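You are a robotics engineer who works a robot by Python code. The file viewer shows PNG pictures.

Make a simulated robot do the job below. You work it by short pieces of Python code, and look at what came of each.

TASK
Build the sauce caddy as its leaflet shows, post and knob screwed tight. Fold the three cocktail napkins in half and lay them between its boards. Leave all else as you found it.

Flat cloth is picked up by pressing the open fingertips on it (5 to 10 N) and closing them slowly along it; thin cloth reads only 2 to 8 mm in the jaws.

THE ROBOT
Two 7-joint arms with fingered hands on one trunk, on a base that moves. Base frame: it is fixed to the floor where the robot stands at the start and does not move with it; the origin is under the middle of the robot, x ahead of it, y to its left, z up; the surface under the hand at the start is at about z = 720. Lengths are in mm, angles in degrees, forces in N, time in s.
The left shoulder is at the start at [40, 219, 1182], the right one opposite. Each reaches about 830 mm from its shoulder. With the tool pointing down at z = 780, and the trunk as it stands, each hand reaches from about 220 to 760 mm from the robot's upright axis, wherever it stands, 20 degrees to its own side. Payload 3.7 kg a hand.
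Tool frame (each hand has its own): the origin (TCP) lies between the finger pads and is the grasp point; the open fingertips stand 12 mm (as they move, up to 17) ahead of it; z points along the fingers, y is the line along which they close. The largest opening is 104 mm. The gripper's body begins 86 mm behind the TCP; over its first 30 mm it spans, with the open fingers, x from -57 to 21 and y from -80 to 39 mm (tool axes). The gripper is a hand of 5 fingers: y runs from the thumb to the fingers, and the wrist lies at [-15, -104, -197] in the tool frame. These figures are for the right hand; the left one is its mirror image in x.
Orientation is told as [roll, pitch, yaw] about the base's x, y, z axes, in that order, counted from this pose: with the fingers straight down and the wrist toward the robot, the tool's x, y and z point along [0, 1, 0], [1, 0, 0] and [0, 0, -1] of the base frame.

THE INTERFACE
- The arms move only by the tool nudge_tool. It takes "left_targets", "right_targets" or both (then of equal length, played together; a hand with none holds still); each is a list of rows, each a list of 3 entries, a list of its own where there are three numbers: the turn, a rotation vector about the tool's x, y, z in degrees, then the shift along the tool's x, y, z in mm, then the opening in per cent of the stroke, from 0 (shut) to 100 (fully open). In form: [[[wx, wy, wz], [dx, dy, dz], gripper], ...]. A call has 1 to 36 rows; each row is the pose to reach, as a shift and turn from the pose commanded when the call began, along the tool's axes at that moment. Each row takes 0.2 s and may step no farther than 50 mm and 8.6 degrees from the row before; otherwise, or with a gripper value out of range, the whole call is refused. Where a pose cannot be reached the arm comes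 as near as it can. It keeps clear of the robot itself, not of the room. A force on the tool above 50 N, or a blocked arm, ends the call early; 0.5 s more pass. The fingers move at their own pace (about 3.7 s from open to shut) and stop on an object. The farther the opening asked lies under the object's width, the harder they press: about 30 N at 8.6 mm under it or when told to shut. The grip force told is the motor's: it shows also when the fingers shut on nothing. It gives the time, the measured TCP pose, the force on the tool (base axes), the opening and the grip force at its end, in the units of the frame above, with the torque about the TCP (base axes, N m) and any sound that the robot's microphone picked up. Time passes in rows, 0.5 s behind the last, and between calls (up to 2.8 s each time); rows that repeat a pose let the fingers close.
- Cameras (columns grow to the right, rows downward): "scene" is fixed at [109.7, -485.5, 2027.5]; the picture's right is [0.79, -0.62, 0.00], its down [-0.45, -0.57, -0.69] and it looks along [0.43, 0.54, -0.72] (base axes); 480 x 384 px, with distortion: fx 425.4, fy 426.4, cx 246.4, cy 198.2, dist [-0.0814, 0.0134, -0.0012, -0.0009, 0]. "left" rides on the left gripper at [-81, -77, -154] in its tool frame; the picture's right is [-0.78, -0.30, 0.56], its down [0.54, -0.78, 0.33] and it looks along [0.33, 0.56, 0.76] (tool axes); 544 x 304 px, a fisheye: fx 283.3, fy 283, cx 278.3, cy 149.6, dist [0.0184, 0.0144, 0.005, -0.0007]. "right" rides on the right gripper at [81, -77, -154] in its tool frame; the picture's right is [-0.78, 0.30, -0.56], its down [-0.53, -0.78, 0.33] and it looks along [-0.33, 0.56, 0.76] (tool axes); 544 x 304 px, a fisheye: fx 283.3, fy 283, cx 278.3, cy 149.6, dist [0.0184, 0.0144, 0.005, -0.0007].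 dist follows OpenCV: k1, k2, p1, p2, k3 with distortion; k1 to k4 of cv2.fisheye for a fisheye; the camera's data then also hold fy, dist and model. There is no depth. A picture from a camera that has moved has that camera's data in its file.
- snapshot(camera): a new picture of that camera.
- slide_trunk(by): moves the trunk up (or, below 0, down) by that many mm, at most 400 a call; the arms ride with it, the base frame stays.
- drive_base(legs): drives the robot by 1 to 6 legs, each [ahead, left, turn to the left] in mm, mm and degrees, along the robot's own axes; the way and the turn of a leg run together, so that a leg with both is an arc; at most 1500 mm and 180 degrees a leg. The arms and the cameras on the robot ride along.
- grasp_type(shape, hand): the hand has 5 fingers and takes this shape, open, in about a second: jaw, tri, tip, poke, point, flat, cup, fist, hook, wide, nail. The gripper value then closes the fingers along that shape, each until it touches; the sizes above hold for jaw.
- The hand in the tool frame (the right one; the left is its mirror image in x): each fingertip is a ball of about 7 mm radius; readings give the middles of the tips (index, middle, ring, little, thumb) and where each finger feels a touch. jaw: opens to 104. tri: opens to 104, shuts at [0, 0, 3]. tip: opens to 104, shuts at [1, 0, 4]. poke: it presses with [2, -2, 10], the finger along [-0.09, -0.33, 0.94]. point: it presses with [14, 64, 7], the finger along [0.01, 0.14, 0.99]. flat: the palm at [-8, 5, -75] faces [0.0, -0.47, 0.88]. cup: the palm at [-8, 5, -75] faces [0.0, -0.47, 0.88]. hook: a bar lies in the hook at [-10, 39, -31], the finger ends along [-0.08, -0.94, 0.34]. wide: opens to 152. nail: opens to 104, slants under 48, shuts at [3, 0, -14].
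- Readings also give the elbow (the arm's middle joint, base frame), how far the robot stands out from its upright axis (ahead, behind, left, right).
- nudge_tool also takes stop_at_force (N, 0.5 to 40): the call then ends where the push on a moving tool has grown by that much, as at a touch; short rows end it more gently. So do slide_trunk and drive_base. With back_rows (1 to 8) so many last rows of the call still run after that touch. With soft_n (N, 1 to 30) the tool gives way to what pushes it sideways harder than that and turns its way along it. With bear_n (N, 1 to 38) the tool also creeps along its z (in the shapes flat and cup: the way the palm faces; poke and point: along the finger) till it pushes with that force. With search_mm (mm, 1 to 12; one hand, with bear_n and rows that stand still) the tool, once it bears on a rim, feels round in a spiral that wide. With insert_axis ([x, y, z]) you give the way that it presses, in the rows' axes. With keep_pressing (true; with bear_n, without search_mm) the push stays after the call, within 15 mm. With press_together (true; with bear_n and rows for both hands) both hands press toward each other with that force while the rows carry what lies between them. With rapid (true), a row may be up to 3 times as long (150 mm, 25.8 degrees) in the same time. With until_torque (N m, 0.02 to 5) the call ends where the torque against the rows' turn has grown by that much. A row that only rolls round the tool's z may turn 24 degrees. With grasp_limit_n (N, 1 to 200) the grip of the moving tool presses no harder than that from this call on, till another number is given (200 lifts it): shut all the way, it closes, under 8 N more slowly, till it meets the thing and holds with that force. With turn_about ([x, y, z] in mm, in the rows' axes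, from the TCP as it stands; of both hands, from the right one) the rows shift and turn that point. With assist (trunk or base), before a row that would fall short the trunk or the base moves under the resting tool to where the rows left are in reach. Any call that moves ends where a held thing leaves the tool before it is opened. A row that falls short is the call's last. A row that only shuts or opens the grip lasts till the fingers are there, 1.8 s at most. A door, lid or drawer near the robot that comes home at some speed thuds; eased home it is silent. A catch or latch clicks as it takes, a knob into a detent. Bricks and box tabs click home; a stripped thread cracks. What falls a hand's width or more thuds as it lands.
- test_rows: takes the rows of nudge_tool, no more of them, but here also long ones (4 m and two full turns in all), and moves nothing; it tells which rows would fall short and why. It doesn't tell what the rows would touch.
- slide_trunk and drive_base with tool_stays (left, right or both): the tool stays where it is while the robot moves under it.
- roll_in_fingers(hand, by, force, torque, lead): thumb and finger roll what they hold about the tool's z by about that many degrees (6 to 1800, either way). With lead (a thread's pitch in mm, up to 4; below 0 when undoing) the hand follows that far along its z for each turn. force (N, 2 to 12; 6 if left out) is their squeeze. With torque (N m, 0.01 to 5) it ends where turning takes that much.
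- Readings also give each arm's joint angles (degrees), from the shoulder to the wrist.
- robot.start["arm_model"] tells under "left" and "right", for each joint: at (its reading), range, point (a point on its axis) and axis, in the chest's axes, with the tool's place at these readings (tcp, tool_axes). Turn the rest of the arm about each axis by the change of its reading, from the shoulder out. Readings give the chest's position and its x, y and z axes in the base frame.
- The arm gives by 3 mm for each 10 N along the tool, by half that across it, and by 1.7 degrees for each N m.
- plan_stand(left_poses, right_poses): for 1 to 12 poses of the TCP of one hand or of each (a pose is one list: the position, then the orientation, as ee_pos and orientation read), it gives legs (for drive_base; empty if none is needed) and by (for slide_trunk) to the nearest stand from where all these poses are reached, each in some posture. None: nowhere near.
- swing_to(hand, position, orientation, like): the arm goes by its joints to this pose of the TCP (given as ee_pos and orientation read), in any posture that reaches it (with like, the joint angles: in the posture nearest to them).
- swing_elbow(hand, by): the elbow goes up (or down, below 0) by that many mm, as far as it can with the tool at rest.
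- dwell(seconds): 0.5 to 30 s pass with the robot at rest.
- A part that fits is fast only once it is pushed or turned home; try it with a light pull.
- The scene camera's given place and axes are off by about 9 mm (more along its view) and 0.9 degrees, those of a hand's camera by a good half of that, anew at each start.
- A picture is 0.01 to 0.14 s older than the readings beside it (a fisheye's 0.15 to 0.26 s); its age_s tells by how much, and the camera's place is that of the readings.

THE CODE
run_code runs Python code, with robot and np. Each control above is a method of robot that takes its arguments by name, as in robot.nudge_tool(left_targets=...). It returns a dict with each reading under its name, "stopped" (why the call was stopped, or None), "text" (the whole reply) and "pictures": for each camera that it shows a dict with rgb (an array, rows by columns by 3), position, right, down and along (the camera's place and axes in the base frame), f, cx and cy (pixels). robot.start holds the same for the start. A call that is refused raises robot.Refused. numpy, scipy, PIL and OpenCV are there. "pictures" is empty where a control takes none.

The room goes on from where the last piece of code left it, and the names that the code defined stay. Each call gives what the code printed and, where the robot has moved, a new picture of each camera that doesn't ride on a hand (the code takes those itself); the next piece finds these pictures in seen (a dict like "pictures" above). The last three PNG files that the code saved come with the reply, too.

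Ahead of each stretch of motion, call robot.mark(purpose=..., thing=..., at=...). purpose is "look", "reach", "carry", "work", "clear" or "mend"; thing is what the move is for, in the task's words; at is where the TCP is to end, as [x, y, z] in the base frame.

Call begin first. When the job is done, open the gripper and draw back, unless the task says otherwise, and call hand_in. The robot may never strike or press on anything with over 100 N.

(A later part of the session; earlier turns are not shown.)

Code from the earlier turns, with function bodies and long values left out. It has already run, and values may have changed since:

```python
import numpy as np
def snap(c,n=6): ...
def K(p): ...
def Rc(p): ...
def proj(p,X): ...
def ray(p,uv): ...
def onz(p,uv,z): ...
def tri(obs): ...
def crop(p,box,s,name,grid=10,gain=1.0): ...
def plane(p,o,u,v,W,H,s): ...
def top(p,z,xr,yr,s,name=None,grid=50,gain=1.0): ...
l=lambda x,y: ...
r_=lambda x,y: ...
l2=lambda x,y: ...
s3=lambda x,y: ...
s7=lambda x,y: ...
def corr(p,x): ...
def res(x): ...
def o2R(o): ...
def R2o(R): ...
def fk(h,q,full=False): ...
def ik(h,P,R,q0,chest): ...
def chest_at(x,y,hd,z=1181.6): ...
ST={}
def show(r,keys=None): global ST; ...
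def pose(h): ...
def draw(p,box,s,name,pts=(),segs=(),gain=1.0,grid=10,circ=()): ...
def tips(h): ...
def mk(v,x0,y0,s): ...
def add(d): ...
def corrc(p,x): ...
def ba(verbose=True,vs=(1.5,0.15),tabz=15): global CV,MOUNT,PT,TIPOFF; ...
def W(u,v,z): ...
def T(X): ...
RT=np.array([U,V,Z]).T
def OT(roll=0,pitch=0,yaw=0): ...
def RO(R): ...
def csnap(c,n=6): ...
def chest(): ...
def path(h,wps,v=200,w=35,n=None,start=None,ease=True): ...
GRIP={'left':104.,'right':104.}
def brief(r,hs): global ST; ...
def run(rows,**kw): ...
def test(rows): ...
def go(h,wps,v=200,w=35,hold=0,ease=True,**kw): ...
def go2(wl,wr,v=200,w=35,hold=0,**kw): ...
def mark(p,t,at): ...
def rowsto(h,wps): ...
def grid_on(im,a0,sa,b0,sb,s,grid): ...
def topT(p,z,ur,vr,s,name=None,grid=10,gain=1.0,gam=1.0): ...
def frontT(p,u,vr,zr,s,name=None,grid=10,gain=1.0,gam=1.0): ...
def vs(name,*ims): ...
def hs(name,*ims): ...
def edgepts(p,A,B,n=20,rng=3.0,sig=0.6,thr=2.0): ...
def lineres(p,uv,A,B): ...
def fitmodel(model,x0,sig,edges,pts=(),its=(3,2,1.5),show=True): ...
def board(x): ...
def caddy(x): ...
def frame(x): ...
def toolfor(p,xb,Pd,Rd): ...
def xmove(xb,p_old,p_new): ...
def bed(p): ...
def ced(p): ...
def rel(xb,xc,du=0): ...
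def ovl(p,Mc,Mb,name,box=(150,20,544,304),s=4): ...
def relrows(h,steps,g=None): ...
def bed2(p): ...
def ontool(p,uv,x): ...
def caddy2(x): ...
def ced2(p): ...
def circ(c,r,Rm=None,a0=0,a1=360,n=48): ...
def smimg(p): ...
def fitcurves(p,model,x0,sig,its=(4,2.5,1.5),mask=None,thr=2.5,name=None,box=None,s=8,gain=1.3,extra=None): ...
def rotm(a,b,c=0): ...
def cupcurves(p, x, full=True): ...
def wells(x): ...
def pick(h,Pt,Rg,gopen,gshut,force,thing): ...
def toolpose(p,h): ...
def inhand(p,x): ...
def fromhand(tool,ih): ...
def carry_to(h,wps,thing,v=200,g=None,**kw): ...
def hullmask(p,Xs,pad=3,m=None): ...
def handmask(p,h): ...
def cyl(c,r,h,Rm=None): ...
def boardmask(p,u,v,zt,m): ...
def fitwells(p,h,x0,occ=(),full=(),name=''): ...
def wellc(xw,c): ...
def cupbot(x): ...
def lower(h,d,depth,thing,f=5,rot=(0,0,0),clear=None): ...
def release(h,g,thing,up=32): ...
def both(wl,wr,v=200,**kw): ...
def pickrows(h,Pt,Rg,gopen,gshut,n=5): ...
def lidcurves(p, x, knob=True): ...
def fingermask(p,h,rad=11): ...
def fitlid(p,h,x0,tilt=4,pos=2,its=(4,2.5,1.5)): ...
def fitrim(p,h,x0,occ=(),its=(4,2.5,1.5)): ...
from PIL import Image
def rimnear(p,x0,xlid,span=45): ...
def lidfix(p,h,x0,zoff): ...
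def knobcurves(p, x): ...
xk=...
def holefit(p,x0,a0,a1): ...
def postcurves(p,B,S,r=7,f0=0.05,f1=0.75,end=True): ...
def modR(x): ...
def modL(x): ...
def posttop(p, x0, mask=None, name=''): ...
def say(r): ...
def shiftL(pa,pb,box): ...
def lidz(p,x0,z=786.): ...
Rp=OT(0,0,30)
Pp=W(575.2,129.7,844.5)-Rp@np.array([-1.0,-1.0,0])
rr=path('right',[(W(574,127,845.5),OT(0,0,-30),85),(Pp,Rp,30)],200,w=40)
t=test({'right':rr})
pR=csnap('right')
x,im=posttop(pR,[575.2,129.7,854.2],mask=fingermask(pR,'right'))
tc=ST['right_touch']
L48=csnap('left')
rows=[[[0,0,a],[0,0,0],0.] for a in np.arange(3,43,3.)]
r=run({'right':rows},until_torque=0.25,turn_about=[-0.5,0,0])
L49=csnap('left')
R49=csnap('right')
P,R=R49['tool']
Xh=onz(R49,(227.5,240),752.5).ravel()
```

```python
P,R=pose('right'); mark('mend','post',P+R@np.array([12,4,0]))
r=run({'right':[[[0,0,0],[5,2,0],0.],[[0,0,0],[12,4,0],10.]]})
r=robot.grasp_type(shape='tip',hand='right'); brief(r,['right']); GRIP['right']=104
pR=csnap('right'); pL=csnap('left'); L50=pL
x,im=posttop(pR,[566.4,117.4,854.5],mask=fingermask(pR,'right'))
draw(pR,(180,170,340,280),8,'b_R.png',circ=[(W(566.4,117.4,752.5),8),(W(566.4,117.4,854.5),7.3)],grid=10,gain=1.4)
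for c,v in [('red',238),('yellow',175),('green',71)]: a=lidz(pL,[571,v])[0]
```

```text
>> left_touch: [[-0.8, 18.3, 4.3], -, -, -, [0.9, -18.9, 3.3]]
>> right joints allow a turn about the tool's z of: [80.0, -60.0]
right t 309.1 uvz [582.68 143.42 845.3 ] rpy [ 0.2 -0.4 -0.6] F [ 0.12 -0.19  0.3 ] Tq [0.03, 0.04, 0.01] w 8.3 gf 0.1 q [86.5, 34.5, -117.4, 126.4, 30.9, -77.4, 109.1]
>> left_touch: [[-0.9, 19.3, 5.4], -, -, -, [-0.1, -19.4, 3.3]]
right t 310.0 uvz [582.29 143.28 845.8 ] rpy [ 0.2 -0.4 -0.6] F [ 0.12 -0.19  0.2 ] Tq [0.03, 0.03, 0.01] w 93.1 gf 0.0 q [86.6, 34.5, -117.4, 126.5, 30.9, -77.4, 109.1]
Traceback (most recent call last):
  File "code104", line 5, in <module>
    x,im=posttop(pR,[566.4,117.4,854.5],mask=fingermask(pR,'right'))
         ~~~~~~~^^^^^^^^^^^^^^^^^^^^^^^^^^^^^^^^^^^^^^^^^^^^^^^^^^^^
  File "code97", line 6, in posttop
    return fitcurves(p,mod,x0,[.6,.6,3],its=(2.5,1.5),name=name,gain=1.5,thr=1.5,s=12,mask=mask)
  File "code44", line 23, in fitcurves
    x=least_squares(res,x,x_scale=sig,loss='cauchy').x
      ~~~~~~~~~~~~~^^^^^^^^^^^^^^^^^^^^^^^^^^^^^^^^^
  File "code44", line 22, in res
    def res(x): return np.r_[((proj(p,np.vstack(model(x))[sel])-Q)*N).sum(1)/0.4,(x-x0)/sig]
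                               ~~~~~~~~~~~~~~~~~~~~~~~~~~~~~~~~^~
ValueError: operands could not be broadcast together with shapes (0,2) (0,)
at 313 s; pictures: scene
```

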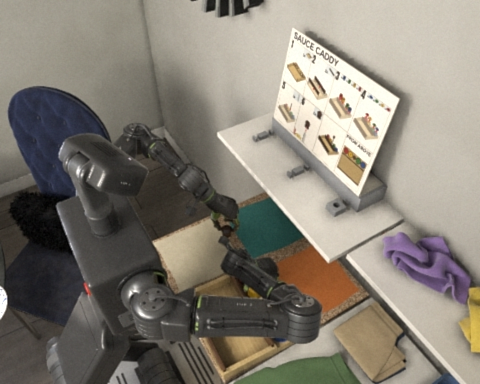

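```python
pR=csnap('right'); pL=csnap('left'); L50=pL
draw(pR,(180,170,350,290),8,'b_R.png',circ=[(W(566.4,117.4,752.5),8),(W(566.4,117.4,854.5),7.3)],grid=10,gain=1.4)
for c,v in [('red',238),('yellow',175),('green',71)]: a=lidz(pL,[571,v])[0]
for c,v in [('red',233),('yellow',169),('green',65)]: a=lidz(pR,[567,v])[0]
```

```text
fit n 44 of 58 med 0.31 x [573.27 233.33]
  fit n 42 of 58 med 0.25 x [572.82 169.51]
  fit n 32 of 58 med 0.38 x [564.48  65.98]
  fit n 17 of 58 med 0.37 x [567.24 232.39]
  fit n 32 of 58 med 0.33 x [565.96 168.12]
  fit n 18 of 58 med 0.31 x [565.51  62.91]
at 318 s; pictures: b_R.png
```

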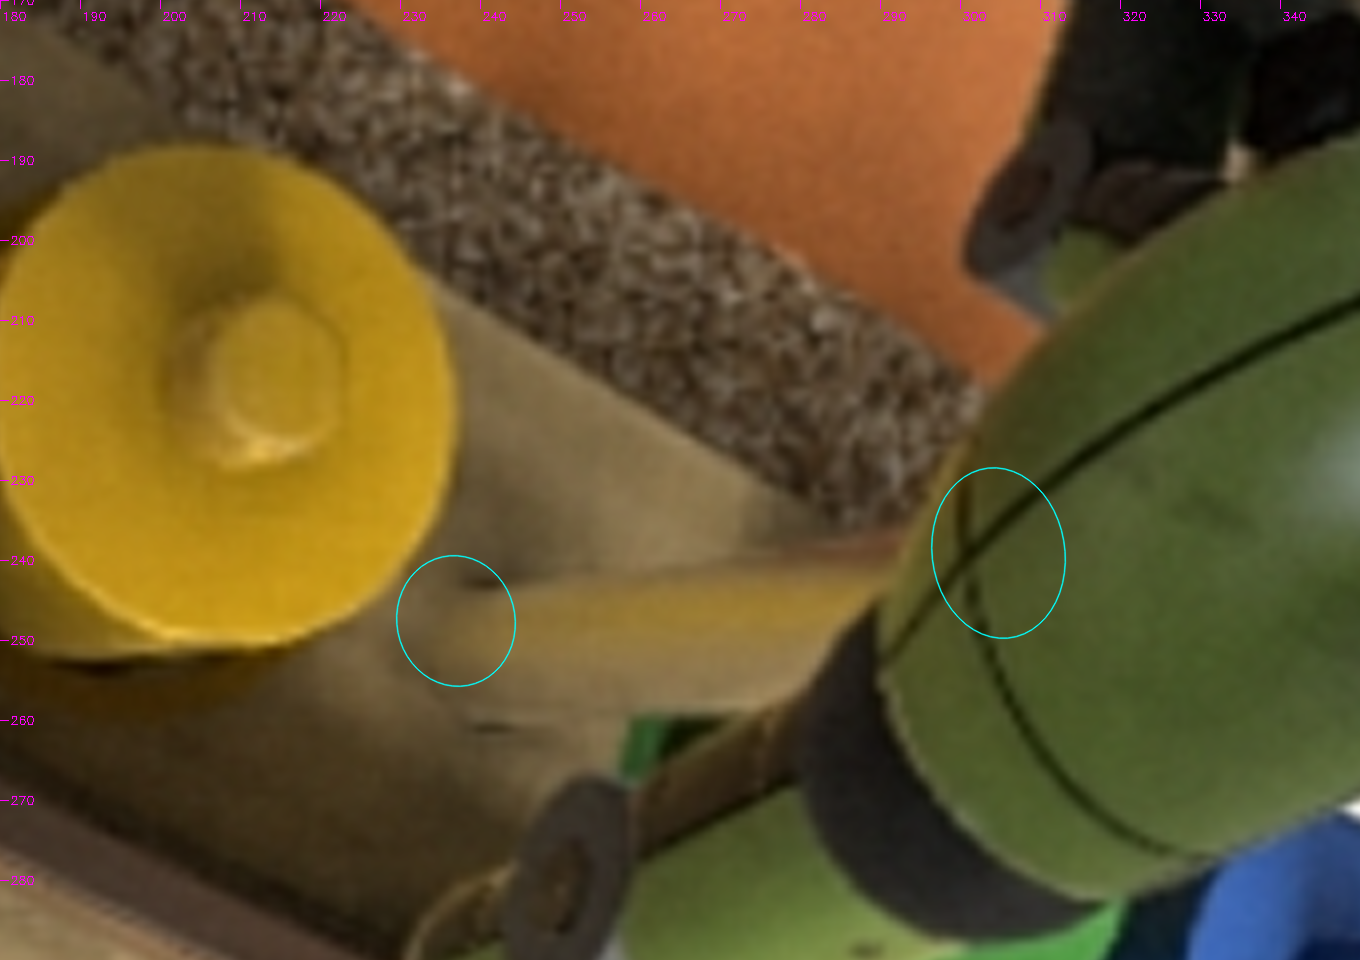

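```python
Xh=T(onz(pR,(239.5,252),752.5).ravel()); print(Xh)
c=(Xh[:2]+np.array([563.5,110.5]))/2
Rp=OT(0,0,22); Pp=W(c[0],c[1],844.5)-Rp@np.array([0.7,-1.0,0])
mark('reach','post',Pp)
rr=path('right',[(Pp+W(1,2,0),OT(0,0,16),66),(Pp,Rp,30)],200,w=40)
t=test({'right':rr}); assert 'every row' in t['text']
r=run({'right':rr})
pR=csnap('right'); R51=pR; L51=csnap('left')
draw(pR,(180,160,320,260),9,'b_R.png',circ=[(W(c[0],c[1],752.5),8),(W(c[0],c[1],854.2),7.3)],grid=10,gain=1.4)
x,im=posttop(pR,[c[0],c[1],854.2]); P,R=pR['tool']; print((W(*x)-P)@R,pR['tips'][[0,4]])
```

```text
[563.4  113.34 752.5 ]
test: every row is in reach
right fingertips at the last pose, as now bent (base frame): [[627.0, 61.0, 841.0], [573.0, 36.0, 891.0], [574.0, 20.0, 900.0], [576.0, 9.0, 906.0], [516.0, 30.0, 842.0]]
>> left_touch: [[-1.1, 18.8, 4.1], -, -, -, [0.0, -19.4, 3.3]]
>> right joints allow a turn about the tool's z of: [100.0, -40.0]
right t 322.0 uvz [565.11 110.79 844.5 ] rpy [ 0.  -0.2 22. ] F [ 0.11 -0.09  0.3 ] Tq [0.01, 0.04, 0.01] w 26.9 gf 0.1 q [92.0, 47.8, -125.5, 130.6, 24.9, -55.2, 88.2]
  fit n 15 of 32 med 0.38 x [562.99 111.66 855.94]
[  1.6   -1.6  -11.45] [[ -0.2  22.1   4.5]
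 [  0.4 -22.3   3.3]]
at 322 s; pictures: scene, b_R.png
```

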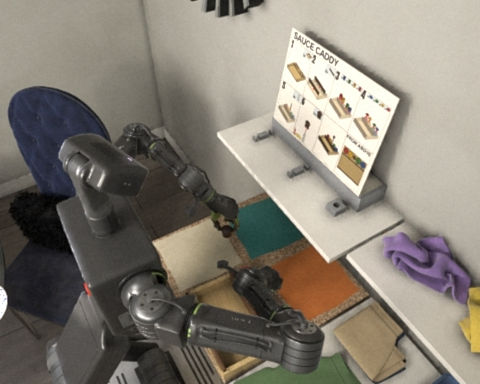

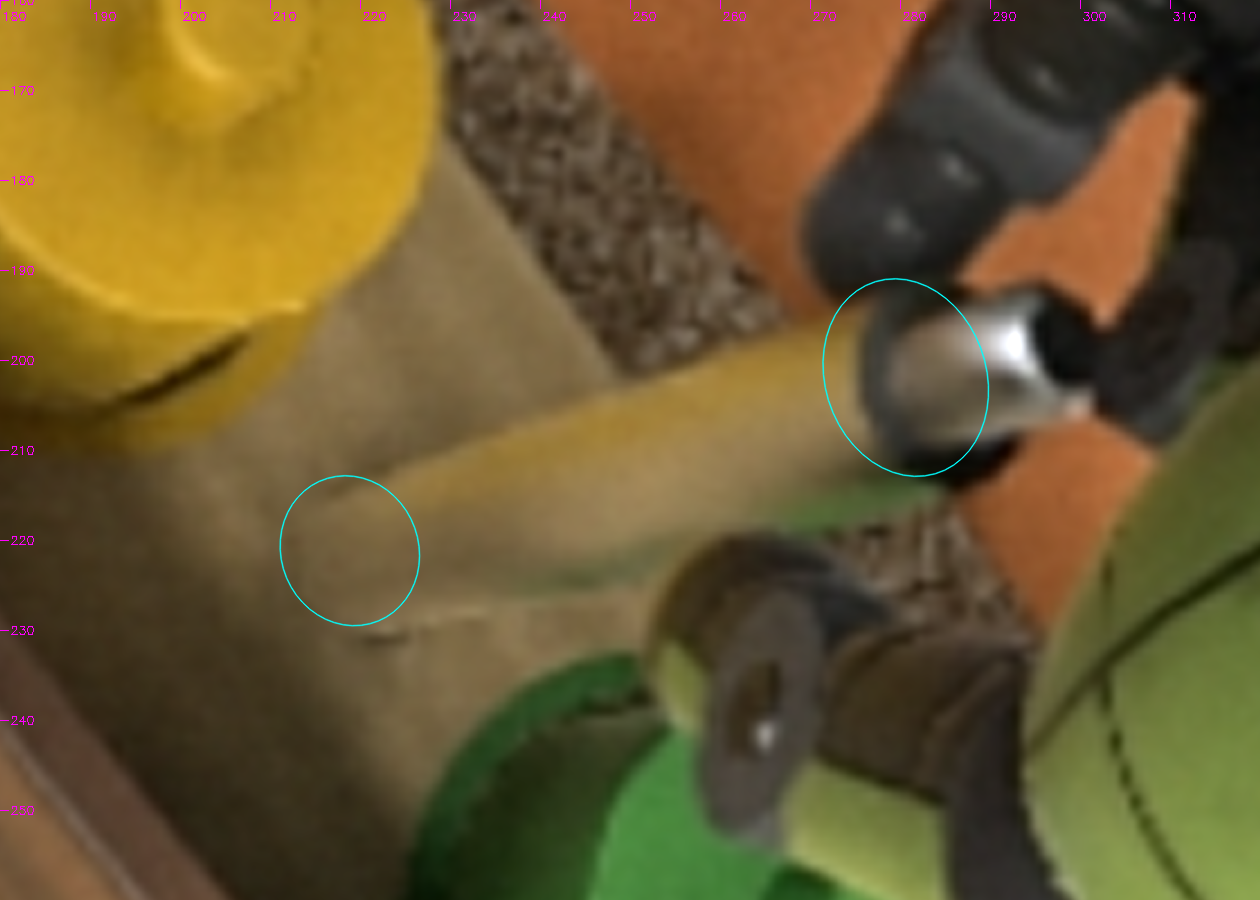

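```python
P,R=pose('right'); mark('work','post',P)
r=robot.roll_in_fingers(hand='right',by=270,force=12); say(r); print(r['stopped']); brief(r,['right']); print(ST['right_fingertips'])
R52=csnap('right'); L52=csnap('left')
a=draw(R51,(205,175,310,245),9,None,grid=10,gain=1.4); b=draw(R52,(205,175,310,245),9,None,grid=10,gain=1.4)
Image.fromarray(np.vstack([a,b])).save('b_R.png')
a=draw(L51,(380,0,450,70),9,None,grid=10,gain=1.4); b=draw(L52,(380,0,450,70),9,None,grid=10,gain=1.4)
Image.fromarray(np.hstack([a,b])).save('b_L.png')
print('shoulder',shiftL(R51,R52,(272,195,290,212)),'lid',shiftL(R51,R52,(185,160,235,205)))
```

```text
| time_s: 329.4
| fingers rolled: 40.0
| strokes: 2
| stopped: it turns too hard, or the strokes slip, at about 0.17 N m
it turns too hard, or the strokes slip, at about 0.17 N m
>> left_mean force: [-0.08, -0.05, -0.15]
>> left_touch: [[-0.6, 19.5, 4.0], -, -, -, [-0.1, -19.1, 3.3]]
>> right_mean force: [0.64, -0.02, 0.26]
>> fingers rolled: 40.0
>> strokes: 2
>> stopped: it turns too hard, or the strokes slip, at about 0.17 N m
right t 329.4 uvz [565.04 110.58 844.5 ] rpy [-0.1 -0.2 21.9] F [ 0.21 -0.08  0.1 ] Tq [0.01, 0.04, 0.01] w 19.5 gf 0.1 q [91.9, 47.8, -125.5, 130.6, 24.9, -55.3, 88.3]
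[[0.3, 18.5, 4.1], [-8.0, -3.5, -49.5], [-24.1, -7.4, -57.9], [-36.1, -7.3, -63.9], [0.9, -16.3, 2.0]]
shoulder (array([2.88, 1.41], dtype=float32), 0.8094833696424689) lid (array([ 3.82, -0.09], dtype=float32), 0.9707425680032071)
at 329 s; pictures: scene, b_R.png, b_L.png
```

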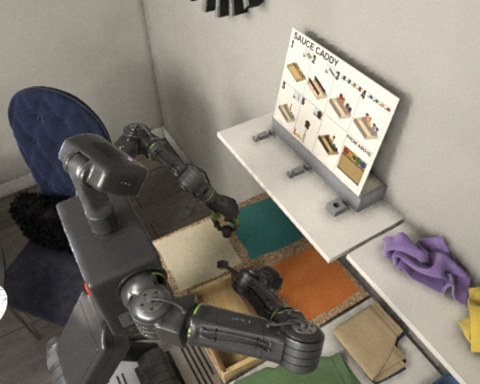

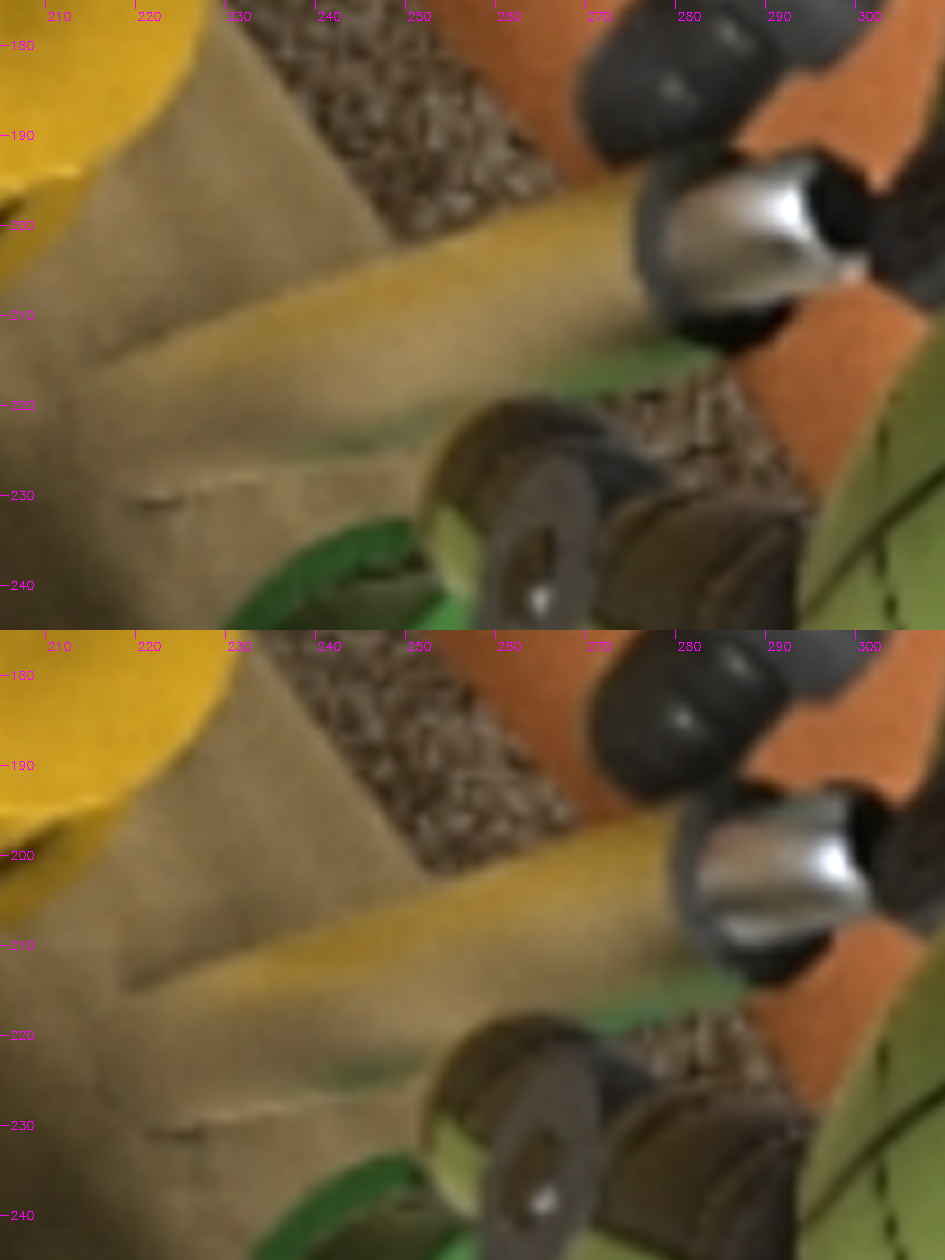

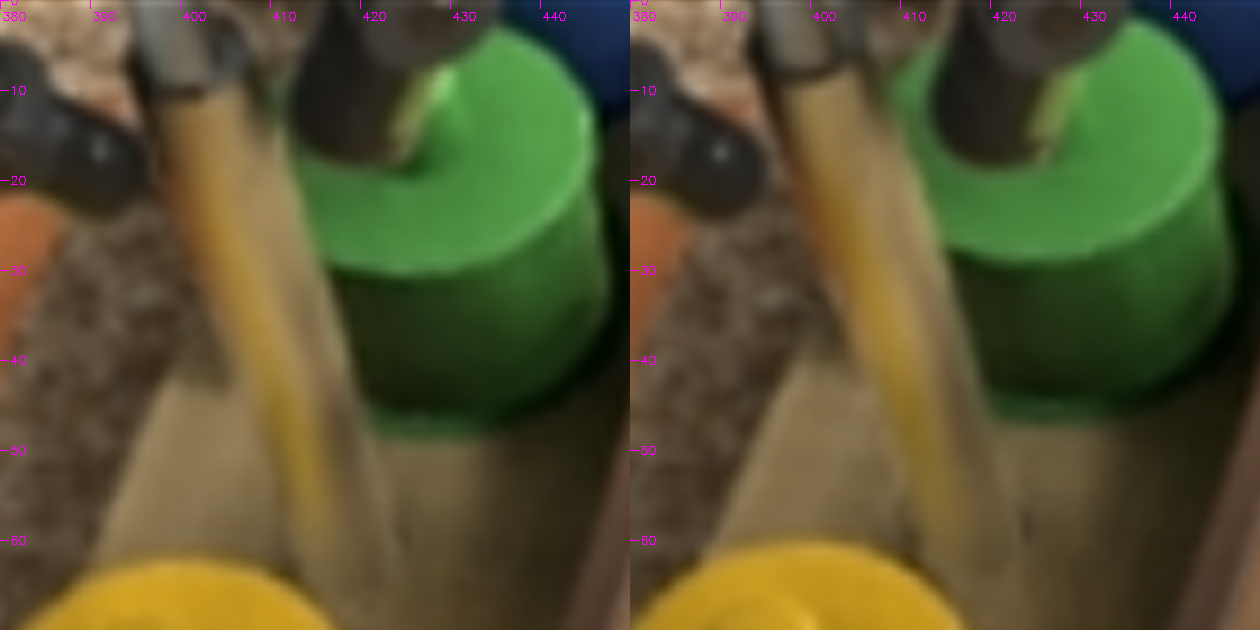

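```python
GRIP['right']=20
ll={c:lidz(L52,[571,v])[0] for c,v in [('red',231),('yellow',167),('green',63)]}
print(T(onz(R52,(223.5,222.5),752.5).ravel()))
topT(L52,752,(330,680),(-80,330),2.5,'b_L.png',grid=50,gain=1.4)
pS=csnap('scene'); 
x,im=fitcurves(L52,lambda x:knobcurves(L52,x),np.r_[T(L52['tool'][0])+[0,0,-27.3],xk[3:]],[2,2,.3,.01,.01,.01,.01,.01],its=(3,2,1.5),name='b_L2.png',thr=1.0,gain=2.2,s=10,mask=fingermask(L52,'left'))
P,R=L52['tool']; ihK=(W(*x[:3])-P)@R; print('knob in hand',ihK)
Rr=OT(0,0,58)
wr=[(W(571,85,847),OT(0,0,24),26),(W(560,45,852),OT(0,0,32),20),(W(490,8,830),OT(0,0,50),5),(W(458,2,785),Rr,0),(W(458,2,748),Rr,0)]
test({'right':path('right',wr,200)})
```

```text
fit n 47 of 58 med 0.33 x [576.74 230.68]
  fit n 46 of 58 med 0.24 x [575.   166.63]
  fit n 32 of 58 med 0.24 x [565.1  63.6]
[565.98 107.61 752.5 ]
  fit n 48 of 76 med 0.20 x [560.06 337.48 893.05  15.32  18.58  28.32  11.79  35.69]
knob in hand [-0.78 -1.51 27.36]
test: every row is in reach
right fingertips at the last pose, as now bent (base frame): [[467.0, -36.0, 744.0], [459.0, -58.0, 798.0], [470.0, -70.0, 806.0], [479.0, -78.0, 812.0], [445.0, -62.0, 745.0]]
at 329 s; pictures: scene, b_L.png, b_L2.png
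```

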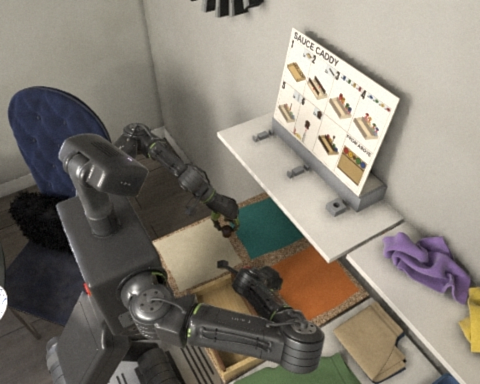

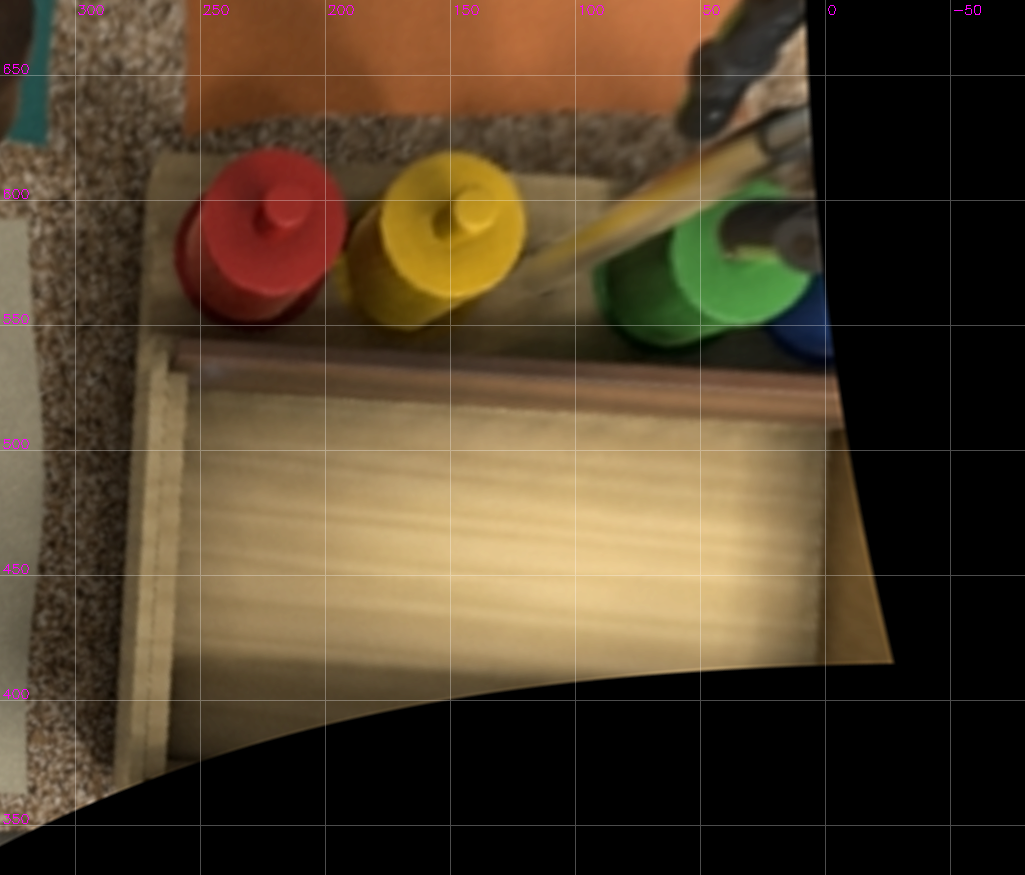

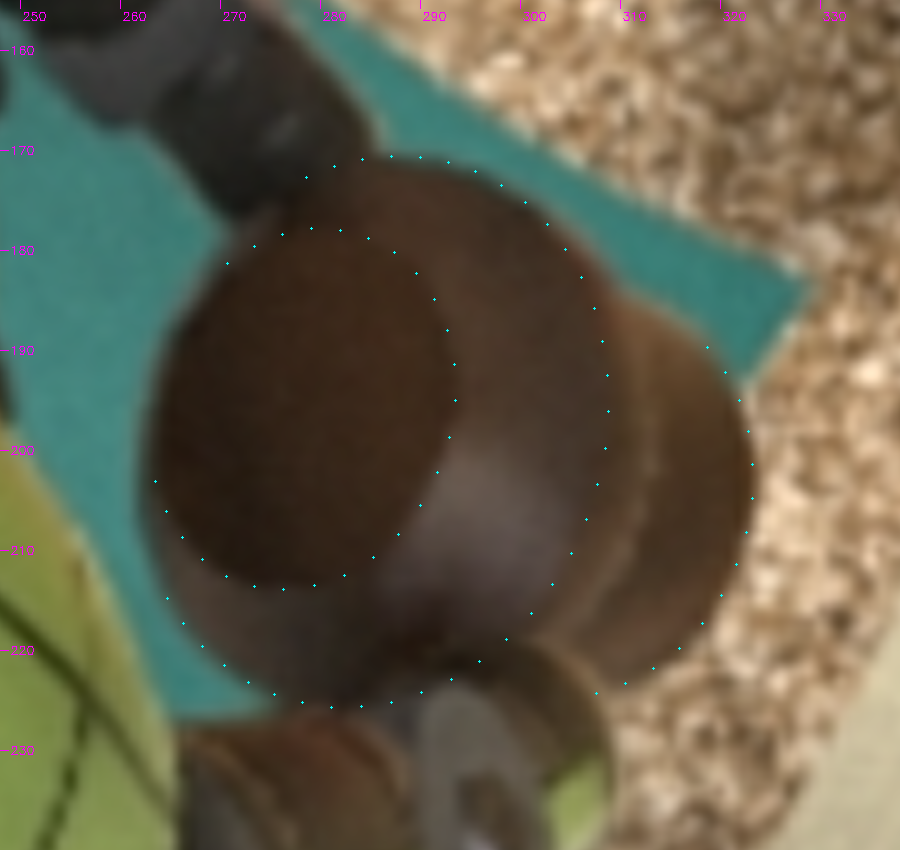

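```python
Rr=OT(0,0,58); Rl=OT(0,0,-40)
wr=[(W(572,82,847),OT(0,0,24),26),(W(556,45,852),OT(0,0,33),20),(W(490,24,830),OT(0,0,50),5),(W(456,24,785),Rr,0),(W(456,24,747),Rr,0)]
tk=T(W(570,115,877)-Rl@ihK); print(tk)
wl=[(W(566,220,925),Rl,20),(W(tk[0],tk[1]+15,914),Rl,20),(W(*tk),Rl,20)]
rr=path('right',wr,200); rl=path('left',wl,170)
z0=[[0,0,0],[0,0,0],20/104*100]; rl=[z0]*4+rl; n=max(len(rl),len(rr)); rl+=[rl[-1]]*(n-len(rl)); rr+=[rr[-1]]*(n-len(rr))
t=test({'left':rl,'right':rr}); assert 'every row' in t['text']
mark('carry','knob',W(*tk))
r=run({'left':rl,'right':rr})
P,R=pose('right'); mark('work','sauce caddy',P+[0,0,-6])
r=run({'right':[[[0,0,0],[0,0,0],0.]]*5},bear_n=15,keep_pressing=True)
R53=csnap('right'); L53=csnap('left')
draw(R53,(0,0,544,304),2.5,'b_R.png',grid=0,gain=1.3)
draw(L53,(240,150,400,270),8,'b_L.png',grid=10,gain=1.5,circ=[(W(570,115,752),8)],segs=[(W(570,115,752),W(570,115,868))])
```

```text
[571.66 114.63 904.36]
test: every row is in reach
left fingertips at the last pose, as now bent (base frame): [[596.0, 30.0, 901.0], [586.0, 56.0, 962.0], [596.0, 68.0, 969.0], [604.0, 77.0, 974.0], [564.0, 65.0, 901.0]]
right fingertips at the last pose, as now bent (base frame): [[467.0, -14.0, 743.0], [460.0, -36.0, 797.0], [470.0, -48.0, 805.0], [480.0, -56.0, 811.0], [445.0, -40.0, 744.0]]
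>> left_touch: [[-0.7, 18.8, 3.2], -, -, -, [-0.3, -19.0, 3.4]]
>> left joints allow a turn about the tool's z of: [150.0, -100.0]
>> right joints allow a turn about the tool's z of: [110.0, -10.0]
left t 333.2 uvz [572.05 114.31 904.5 ] rpy [ -0.2  -0.1 -39.9] F [-0.2  -0.02 -0.2 ] Tq [-0.03, -0.02, 0.02] w 32.3 gf 12.0 q [70.4, 8.3, -86.3, 106.8, 40.2, -75.6, 59.1]
right t 333.2 uvz [456.22  24.4  747.  ] rpy [ 0.2  0.  57.9] F [ 0.11 -0.09  0.2 ] Tq [0.01, 0.02, 0.0] w 0.0 gf 2.8 q [66.1, 73.3, -120.3, 124.4, 28.2, -18.2, 26.4]
>> left_mean force: [-0.13, 0.04, -0.15]
>> left_touch: [[-1.6, 18.8, 4.2], -, -, -, [-0.4, -18.4, 3.3]]
>> right_mean force: [-0.62, -1.05, 6.18]
>> right joints allow a turn about the tool's z of: [110.0, -10.0]
right t 334.7 uvz [456.49  23.83 735.6 ] rpy [ 0.2  0.  57.9] F [-0.01  0.1   0.3 ] Tq [-0.04, 0.02, 0.0] w 0.0 gf 30.6 q [63.2, 72.2, -118.6, 122.5, 25.7, -17.3, 28.1]
at 335 s; pictures: scene, b_R.png, b_L.png
```

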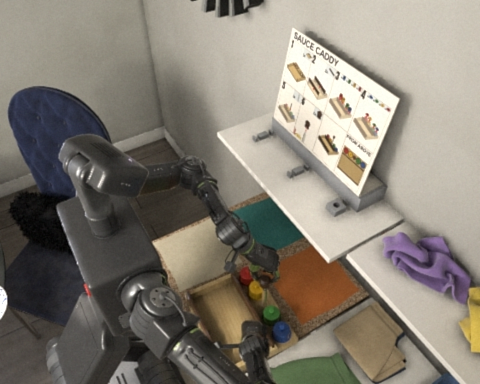

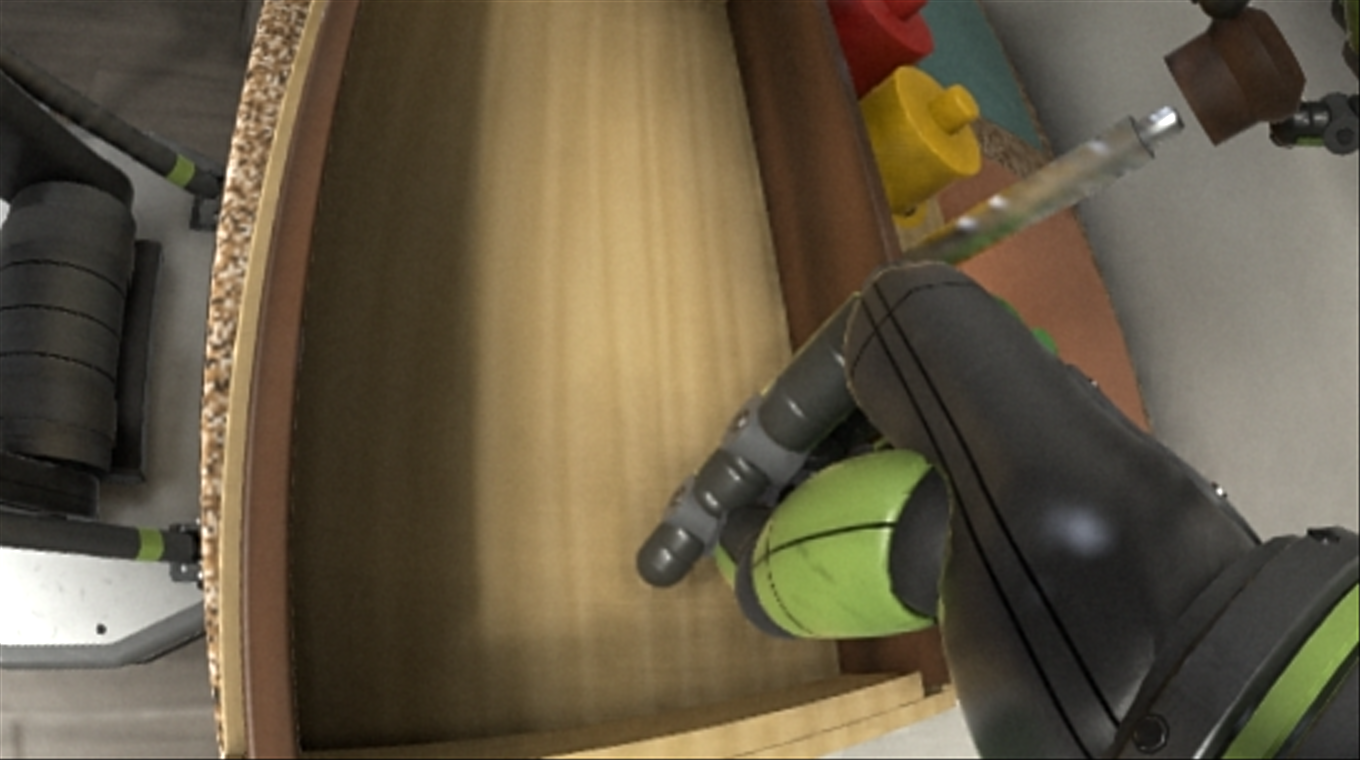

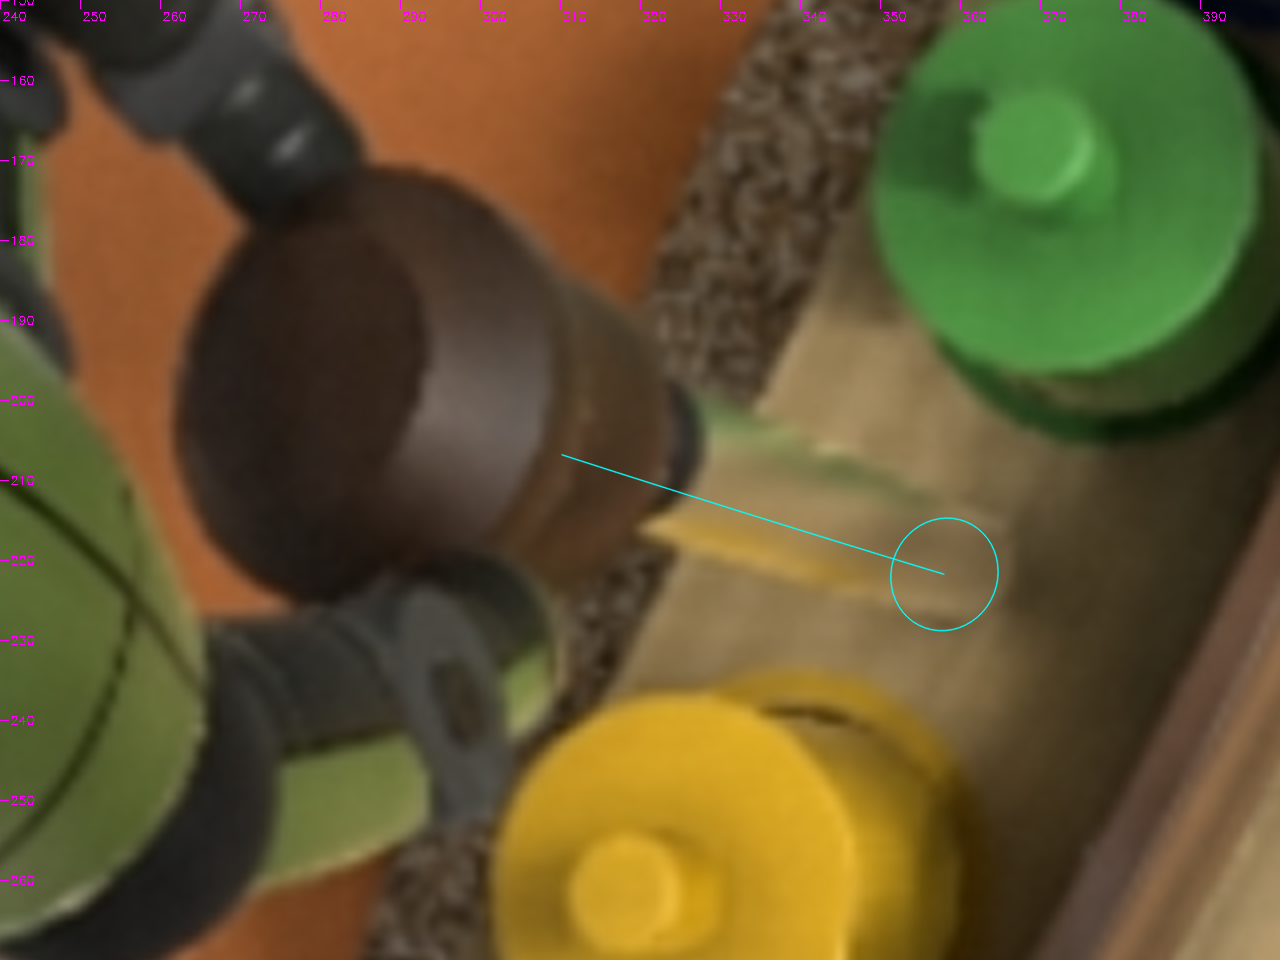

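```python
print(ST['right_fingertips'],ST['right_touch'])
draw(R53,(420,0,544,90),11,'b_R.png',grid=10,gain=1.6)
x,im=fitcurves(L53,lambda x:knobcurves(L53,x),np.r_[T(L53['tool'][0]+L53['tool'][1]@ihK),xk[3:]],[2,2,.3,.01,.01,.01,.01,.01],its=(3,2,1.5),name='',thr=1.0,gain=2.2,s=10,mask=fingermask(L53,'left')); xK=x
def modL(x):
    S=W(x[0],x[1],x[2]); d=RT.T@(L53['position']-S); az=np.degrees(np.arctan2(d[1],d[0]))
    return postcurves(L53,W(x[0],x[1],752),S,7.5,0.25,0.85,end=False)+[circ(S,7.3,None,az-40,az+40,12)]
xs,im=fitcurves(L53,modL,[568.5,113.5,854.5],[2,2,.01],its=(3,2,1.5),name='b_L.png',thr=1.0,gain=1.8,s=14)
print('knob',xK[:3],'post',xs)
```

```text
[[5.5, -14.6, -5.2], [-8.9, -1.5, -56.0], [-25.1, -4.8, -65.0], [-36.9, -5.2, -71.3], [-6.0, 10.0, -5.9]] [[3.9, 5.3, 2.6], [-8.0, 9.7, 4.8], None, None, [-1.4, -4.2, 1.8]]
  fit n 44 of 76 med 0.14 x [569.76 114.74 877.4   15.32  18.58  28.32  11.79  35.69]
  fit n 57 of 64 med 0.38 x [569.78 113.1  854.5 ]
knob [569.76 114.74 877.4 ] post [569.78 113.1  854.5 ]
at 335 s; pictures: b_R.png, b_L.png
```

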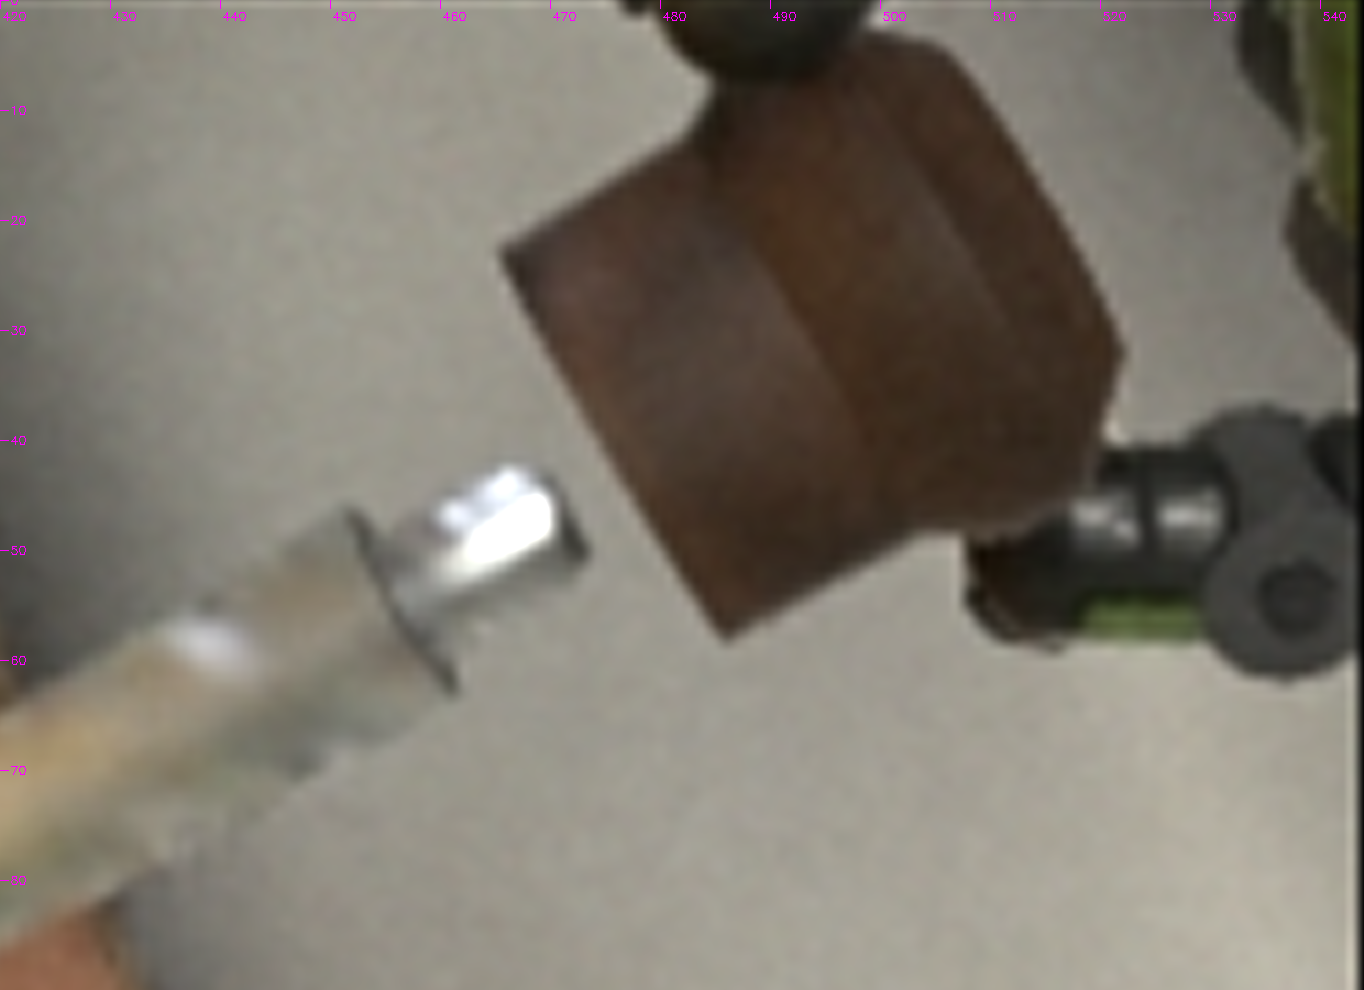

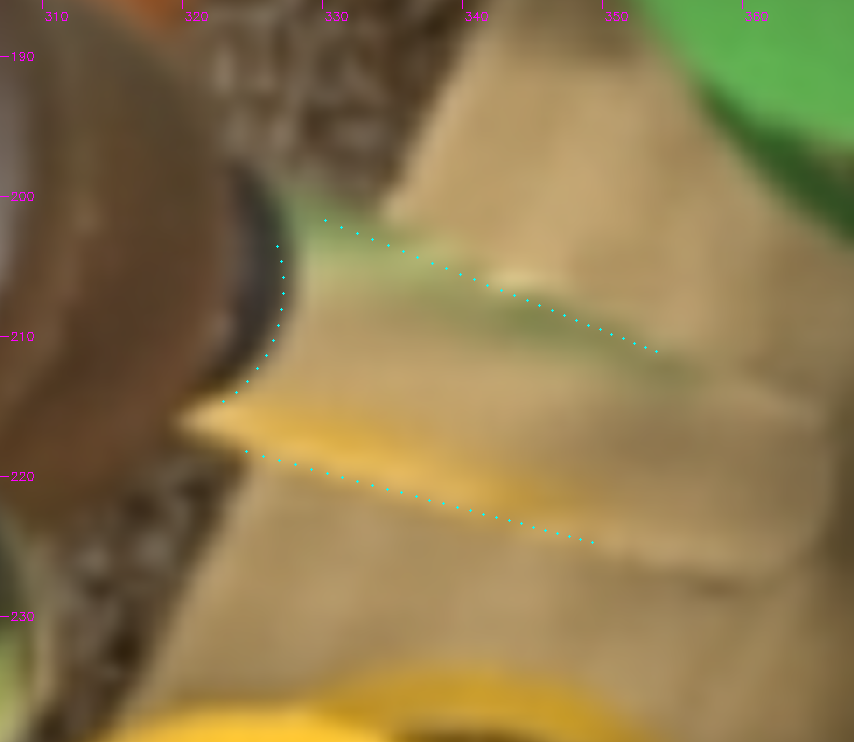

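```python
C=R53['position']; Q=W(565,107.6,868); dv=Q-C; dv[2]=0; dv/=np.linalg.norm(dv); lf=np.array([-dv[1],dv[0],0]); print('view',T(dv),'left',T(lf),T(C))
def onpl(uv):
    d=ray(R53,uv)[0]; X=C+d*((Q-C)@dv)/(d@dv); return np.array([(X-Q)@lf,X[2]])
pts={'kb1':(465.3,22.7),'kb2':(486,58.3),'kt1':(506,4.5),'kt2':(522,32),'sh1':(451.5,46.3),'sh2':(461.5,63),'st1':(469,42.7),'st2':(473.6,50.5),'kc1':(482.5,12),'kc2':(503.5,48.5)}
o={k:onpl(v) for k,v in pts.items()}
for k in ('kb','kc','kt','sh','st'): print(k,(o[k+'1']+o[k+'2'])/2,o[k+'1']-o[k+'2'])
draw(L53,(295,180,345,230),22,'b_L.png',grid=10,gain=2.2,circ=[(W(*xK[:3]),15.4),(W(567.4,112.9,857.8),7.3)])
```

```text
view [0.9  0.43 0.  ] left [-0.43  0.9   0.  ] [345.03   3.36 893.61]
kb [  0.07 875.24] [31.47 -0.18]
kc [  0.24 891.36] [31.35 -0.  ]
kt [  0.17 910.12] [23.01 -0.11]
sh [ -2.08 855.56] [15.38 -0.37]
st [ -2.33 869.47] [ 6.98 -0.12]
at 335 s; pictures: b_L.png
```

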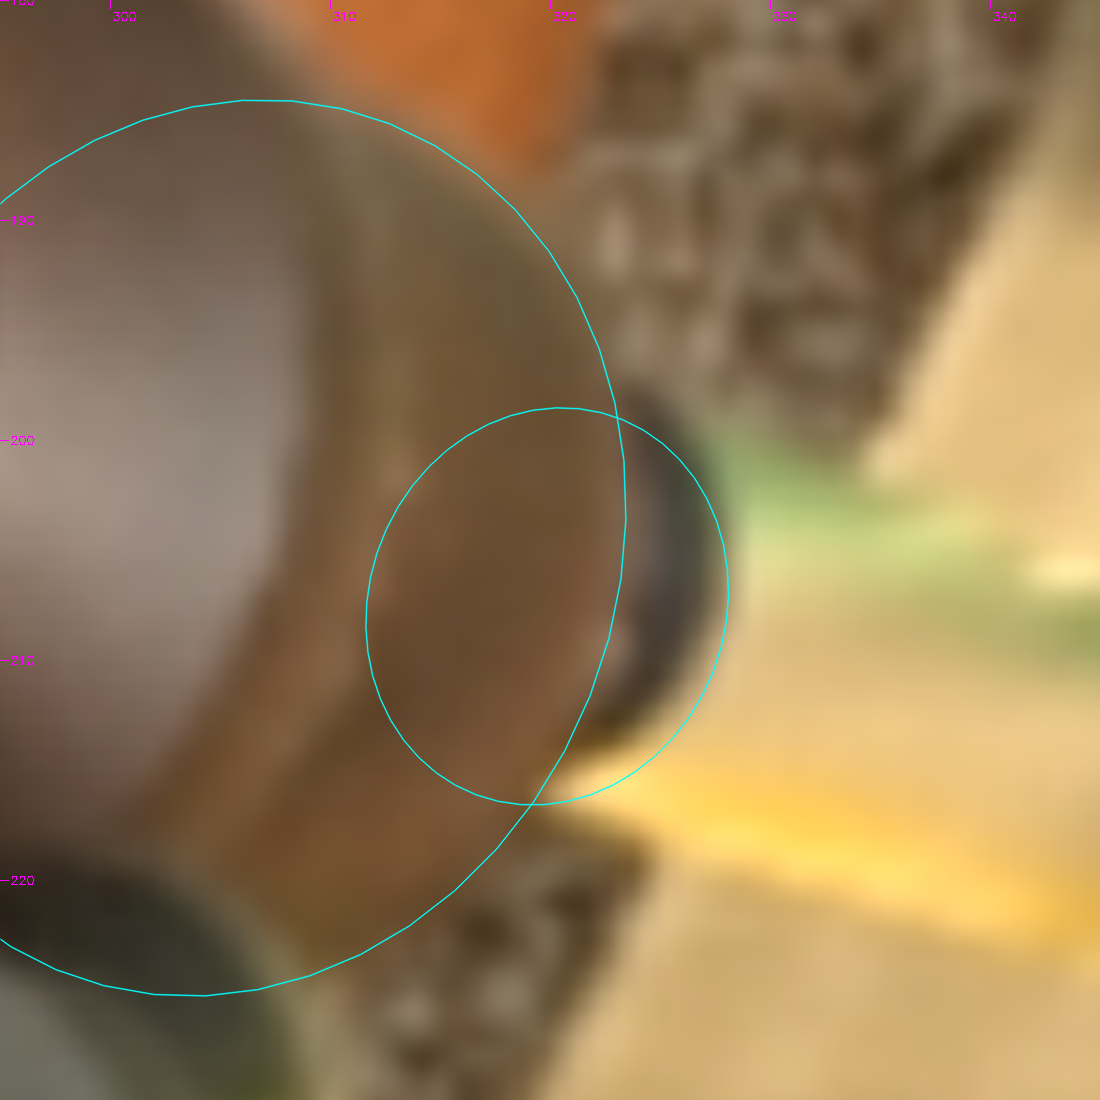

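```python
P,R=pose('left'); mark('carry','knob',P+W(-1.3,-3.1,-12))
st=[([-1.0,-2.4,-1.2],[0,0,0]),([-1.3,-3.1,-3],[0,0,0])]+[([-1.3,-3.1,-z],[0,0,0]) for z in np.arange(5.5,22,2.5)]
r=run({'left':relrows('left',st)},stop_at_force=3); brief(r,['right'])
R54=csnap('right'); L54=csnap('left')
draw(R54,(420,0,544,90),9,'b_R.png',grid=10,gain=1.6)
```

```text
>> left_touch: [[-0.9, 18.2, 3.8], -, -, -, [0.7, -18.8, 3.0]]
>> right_touch: [-, -, -, -, [-0.4, 13.9, -1.2]]
>> left joints allow a turn about the tool's z of: [140.0, -100.0]
>> stopped in row 9 (left hand): the force on the tool changed by as much as was asked; the commanded pose now lies on the row's line, as far along as the tool got
left t 337.2 uvz [570.45 110.8  887.9 ] rpy [ -0.1  -0.1 -39.8] F [1.12 0.73 1.3 ] Tq [0.0, -0.05, 0.05] w 32.6 gf 11.9 q [68.6, 7.8, -87.6, 105.3, 38.0, -74.4, 59.2]
>> left_touch: [[-0.9, 18.2, 3.8], -, -, -, [0.7, -18.8, 3.0]]
>> right_touch: [-, -, -, -, [-0.4, 13.9, -1.2]]
>> left joints allow a turn about the tool's z of: [140.0, -100.0]
>> stopped in row 9 (left hand): the force on the tool changed by as much as was asked; the commanded pose now lies on the row's line, as far along as the tool got
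right t 337.2 uvz [456.78  24.77 731.3 ] rpy [ 0.1 -0.4 57.8] F [-1.54 -4.1  11.7 ] Tq [0.12, -0.09, -0.01] w 2.2 gf 30.5 q [61.3, 71.7, -117.3, 121.5, 24.1, -16.6, 29.2]
at 337 s; pictures: scene, b_R.png
```

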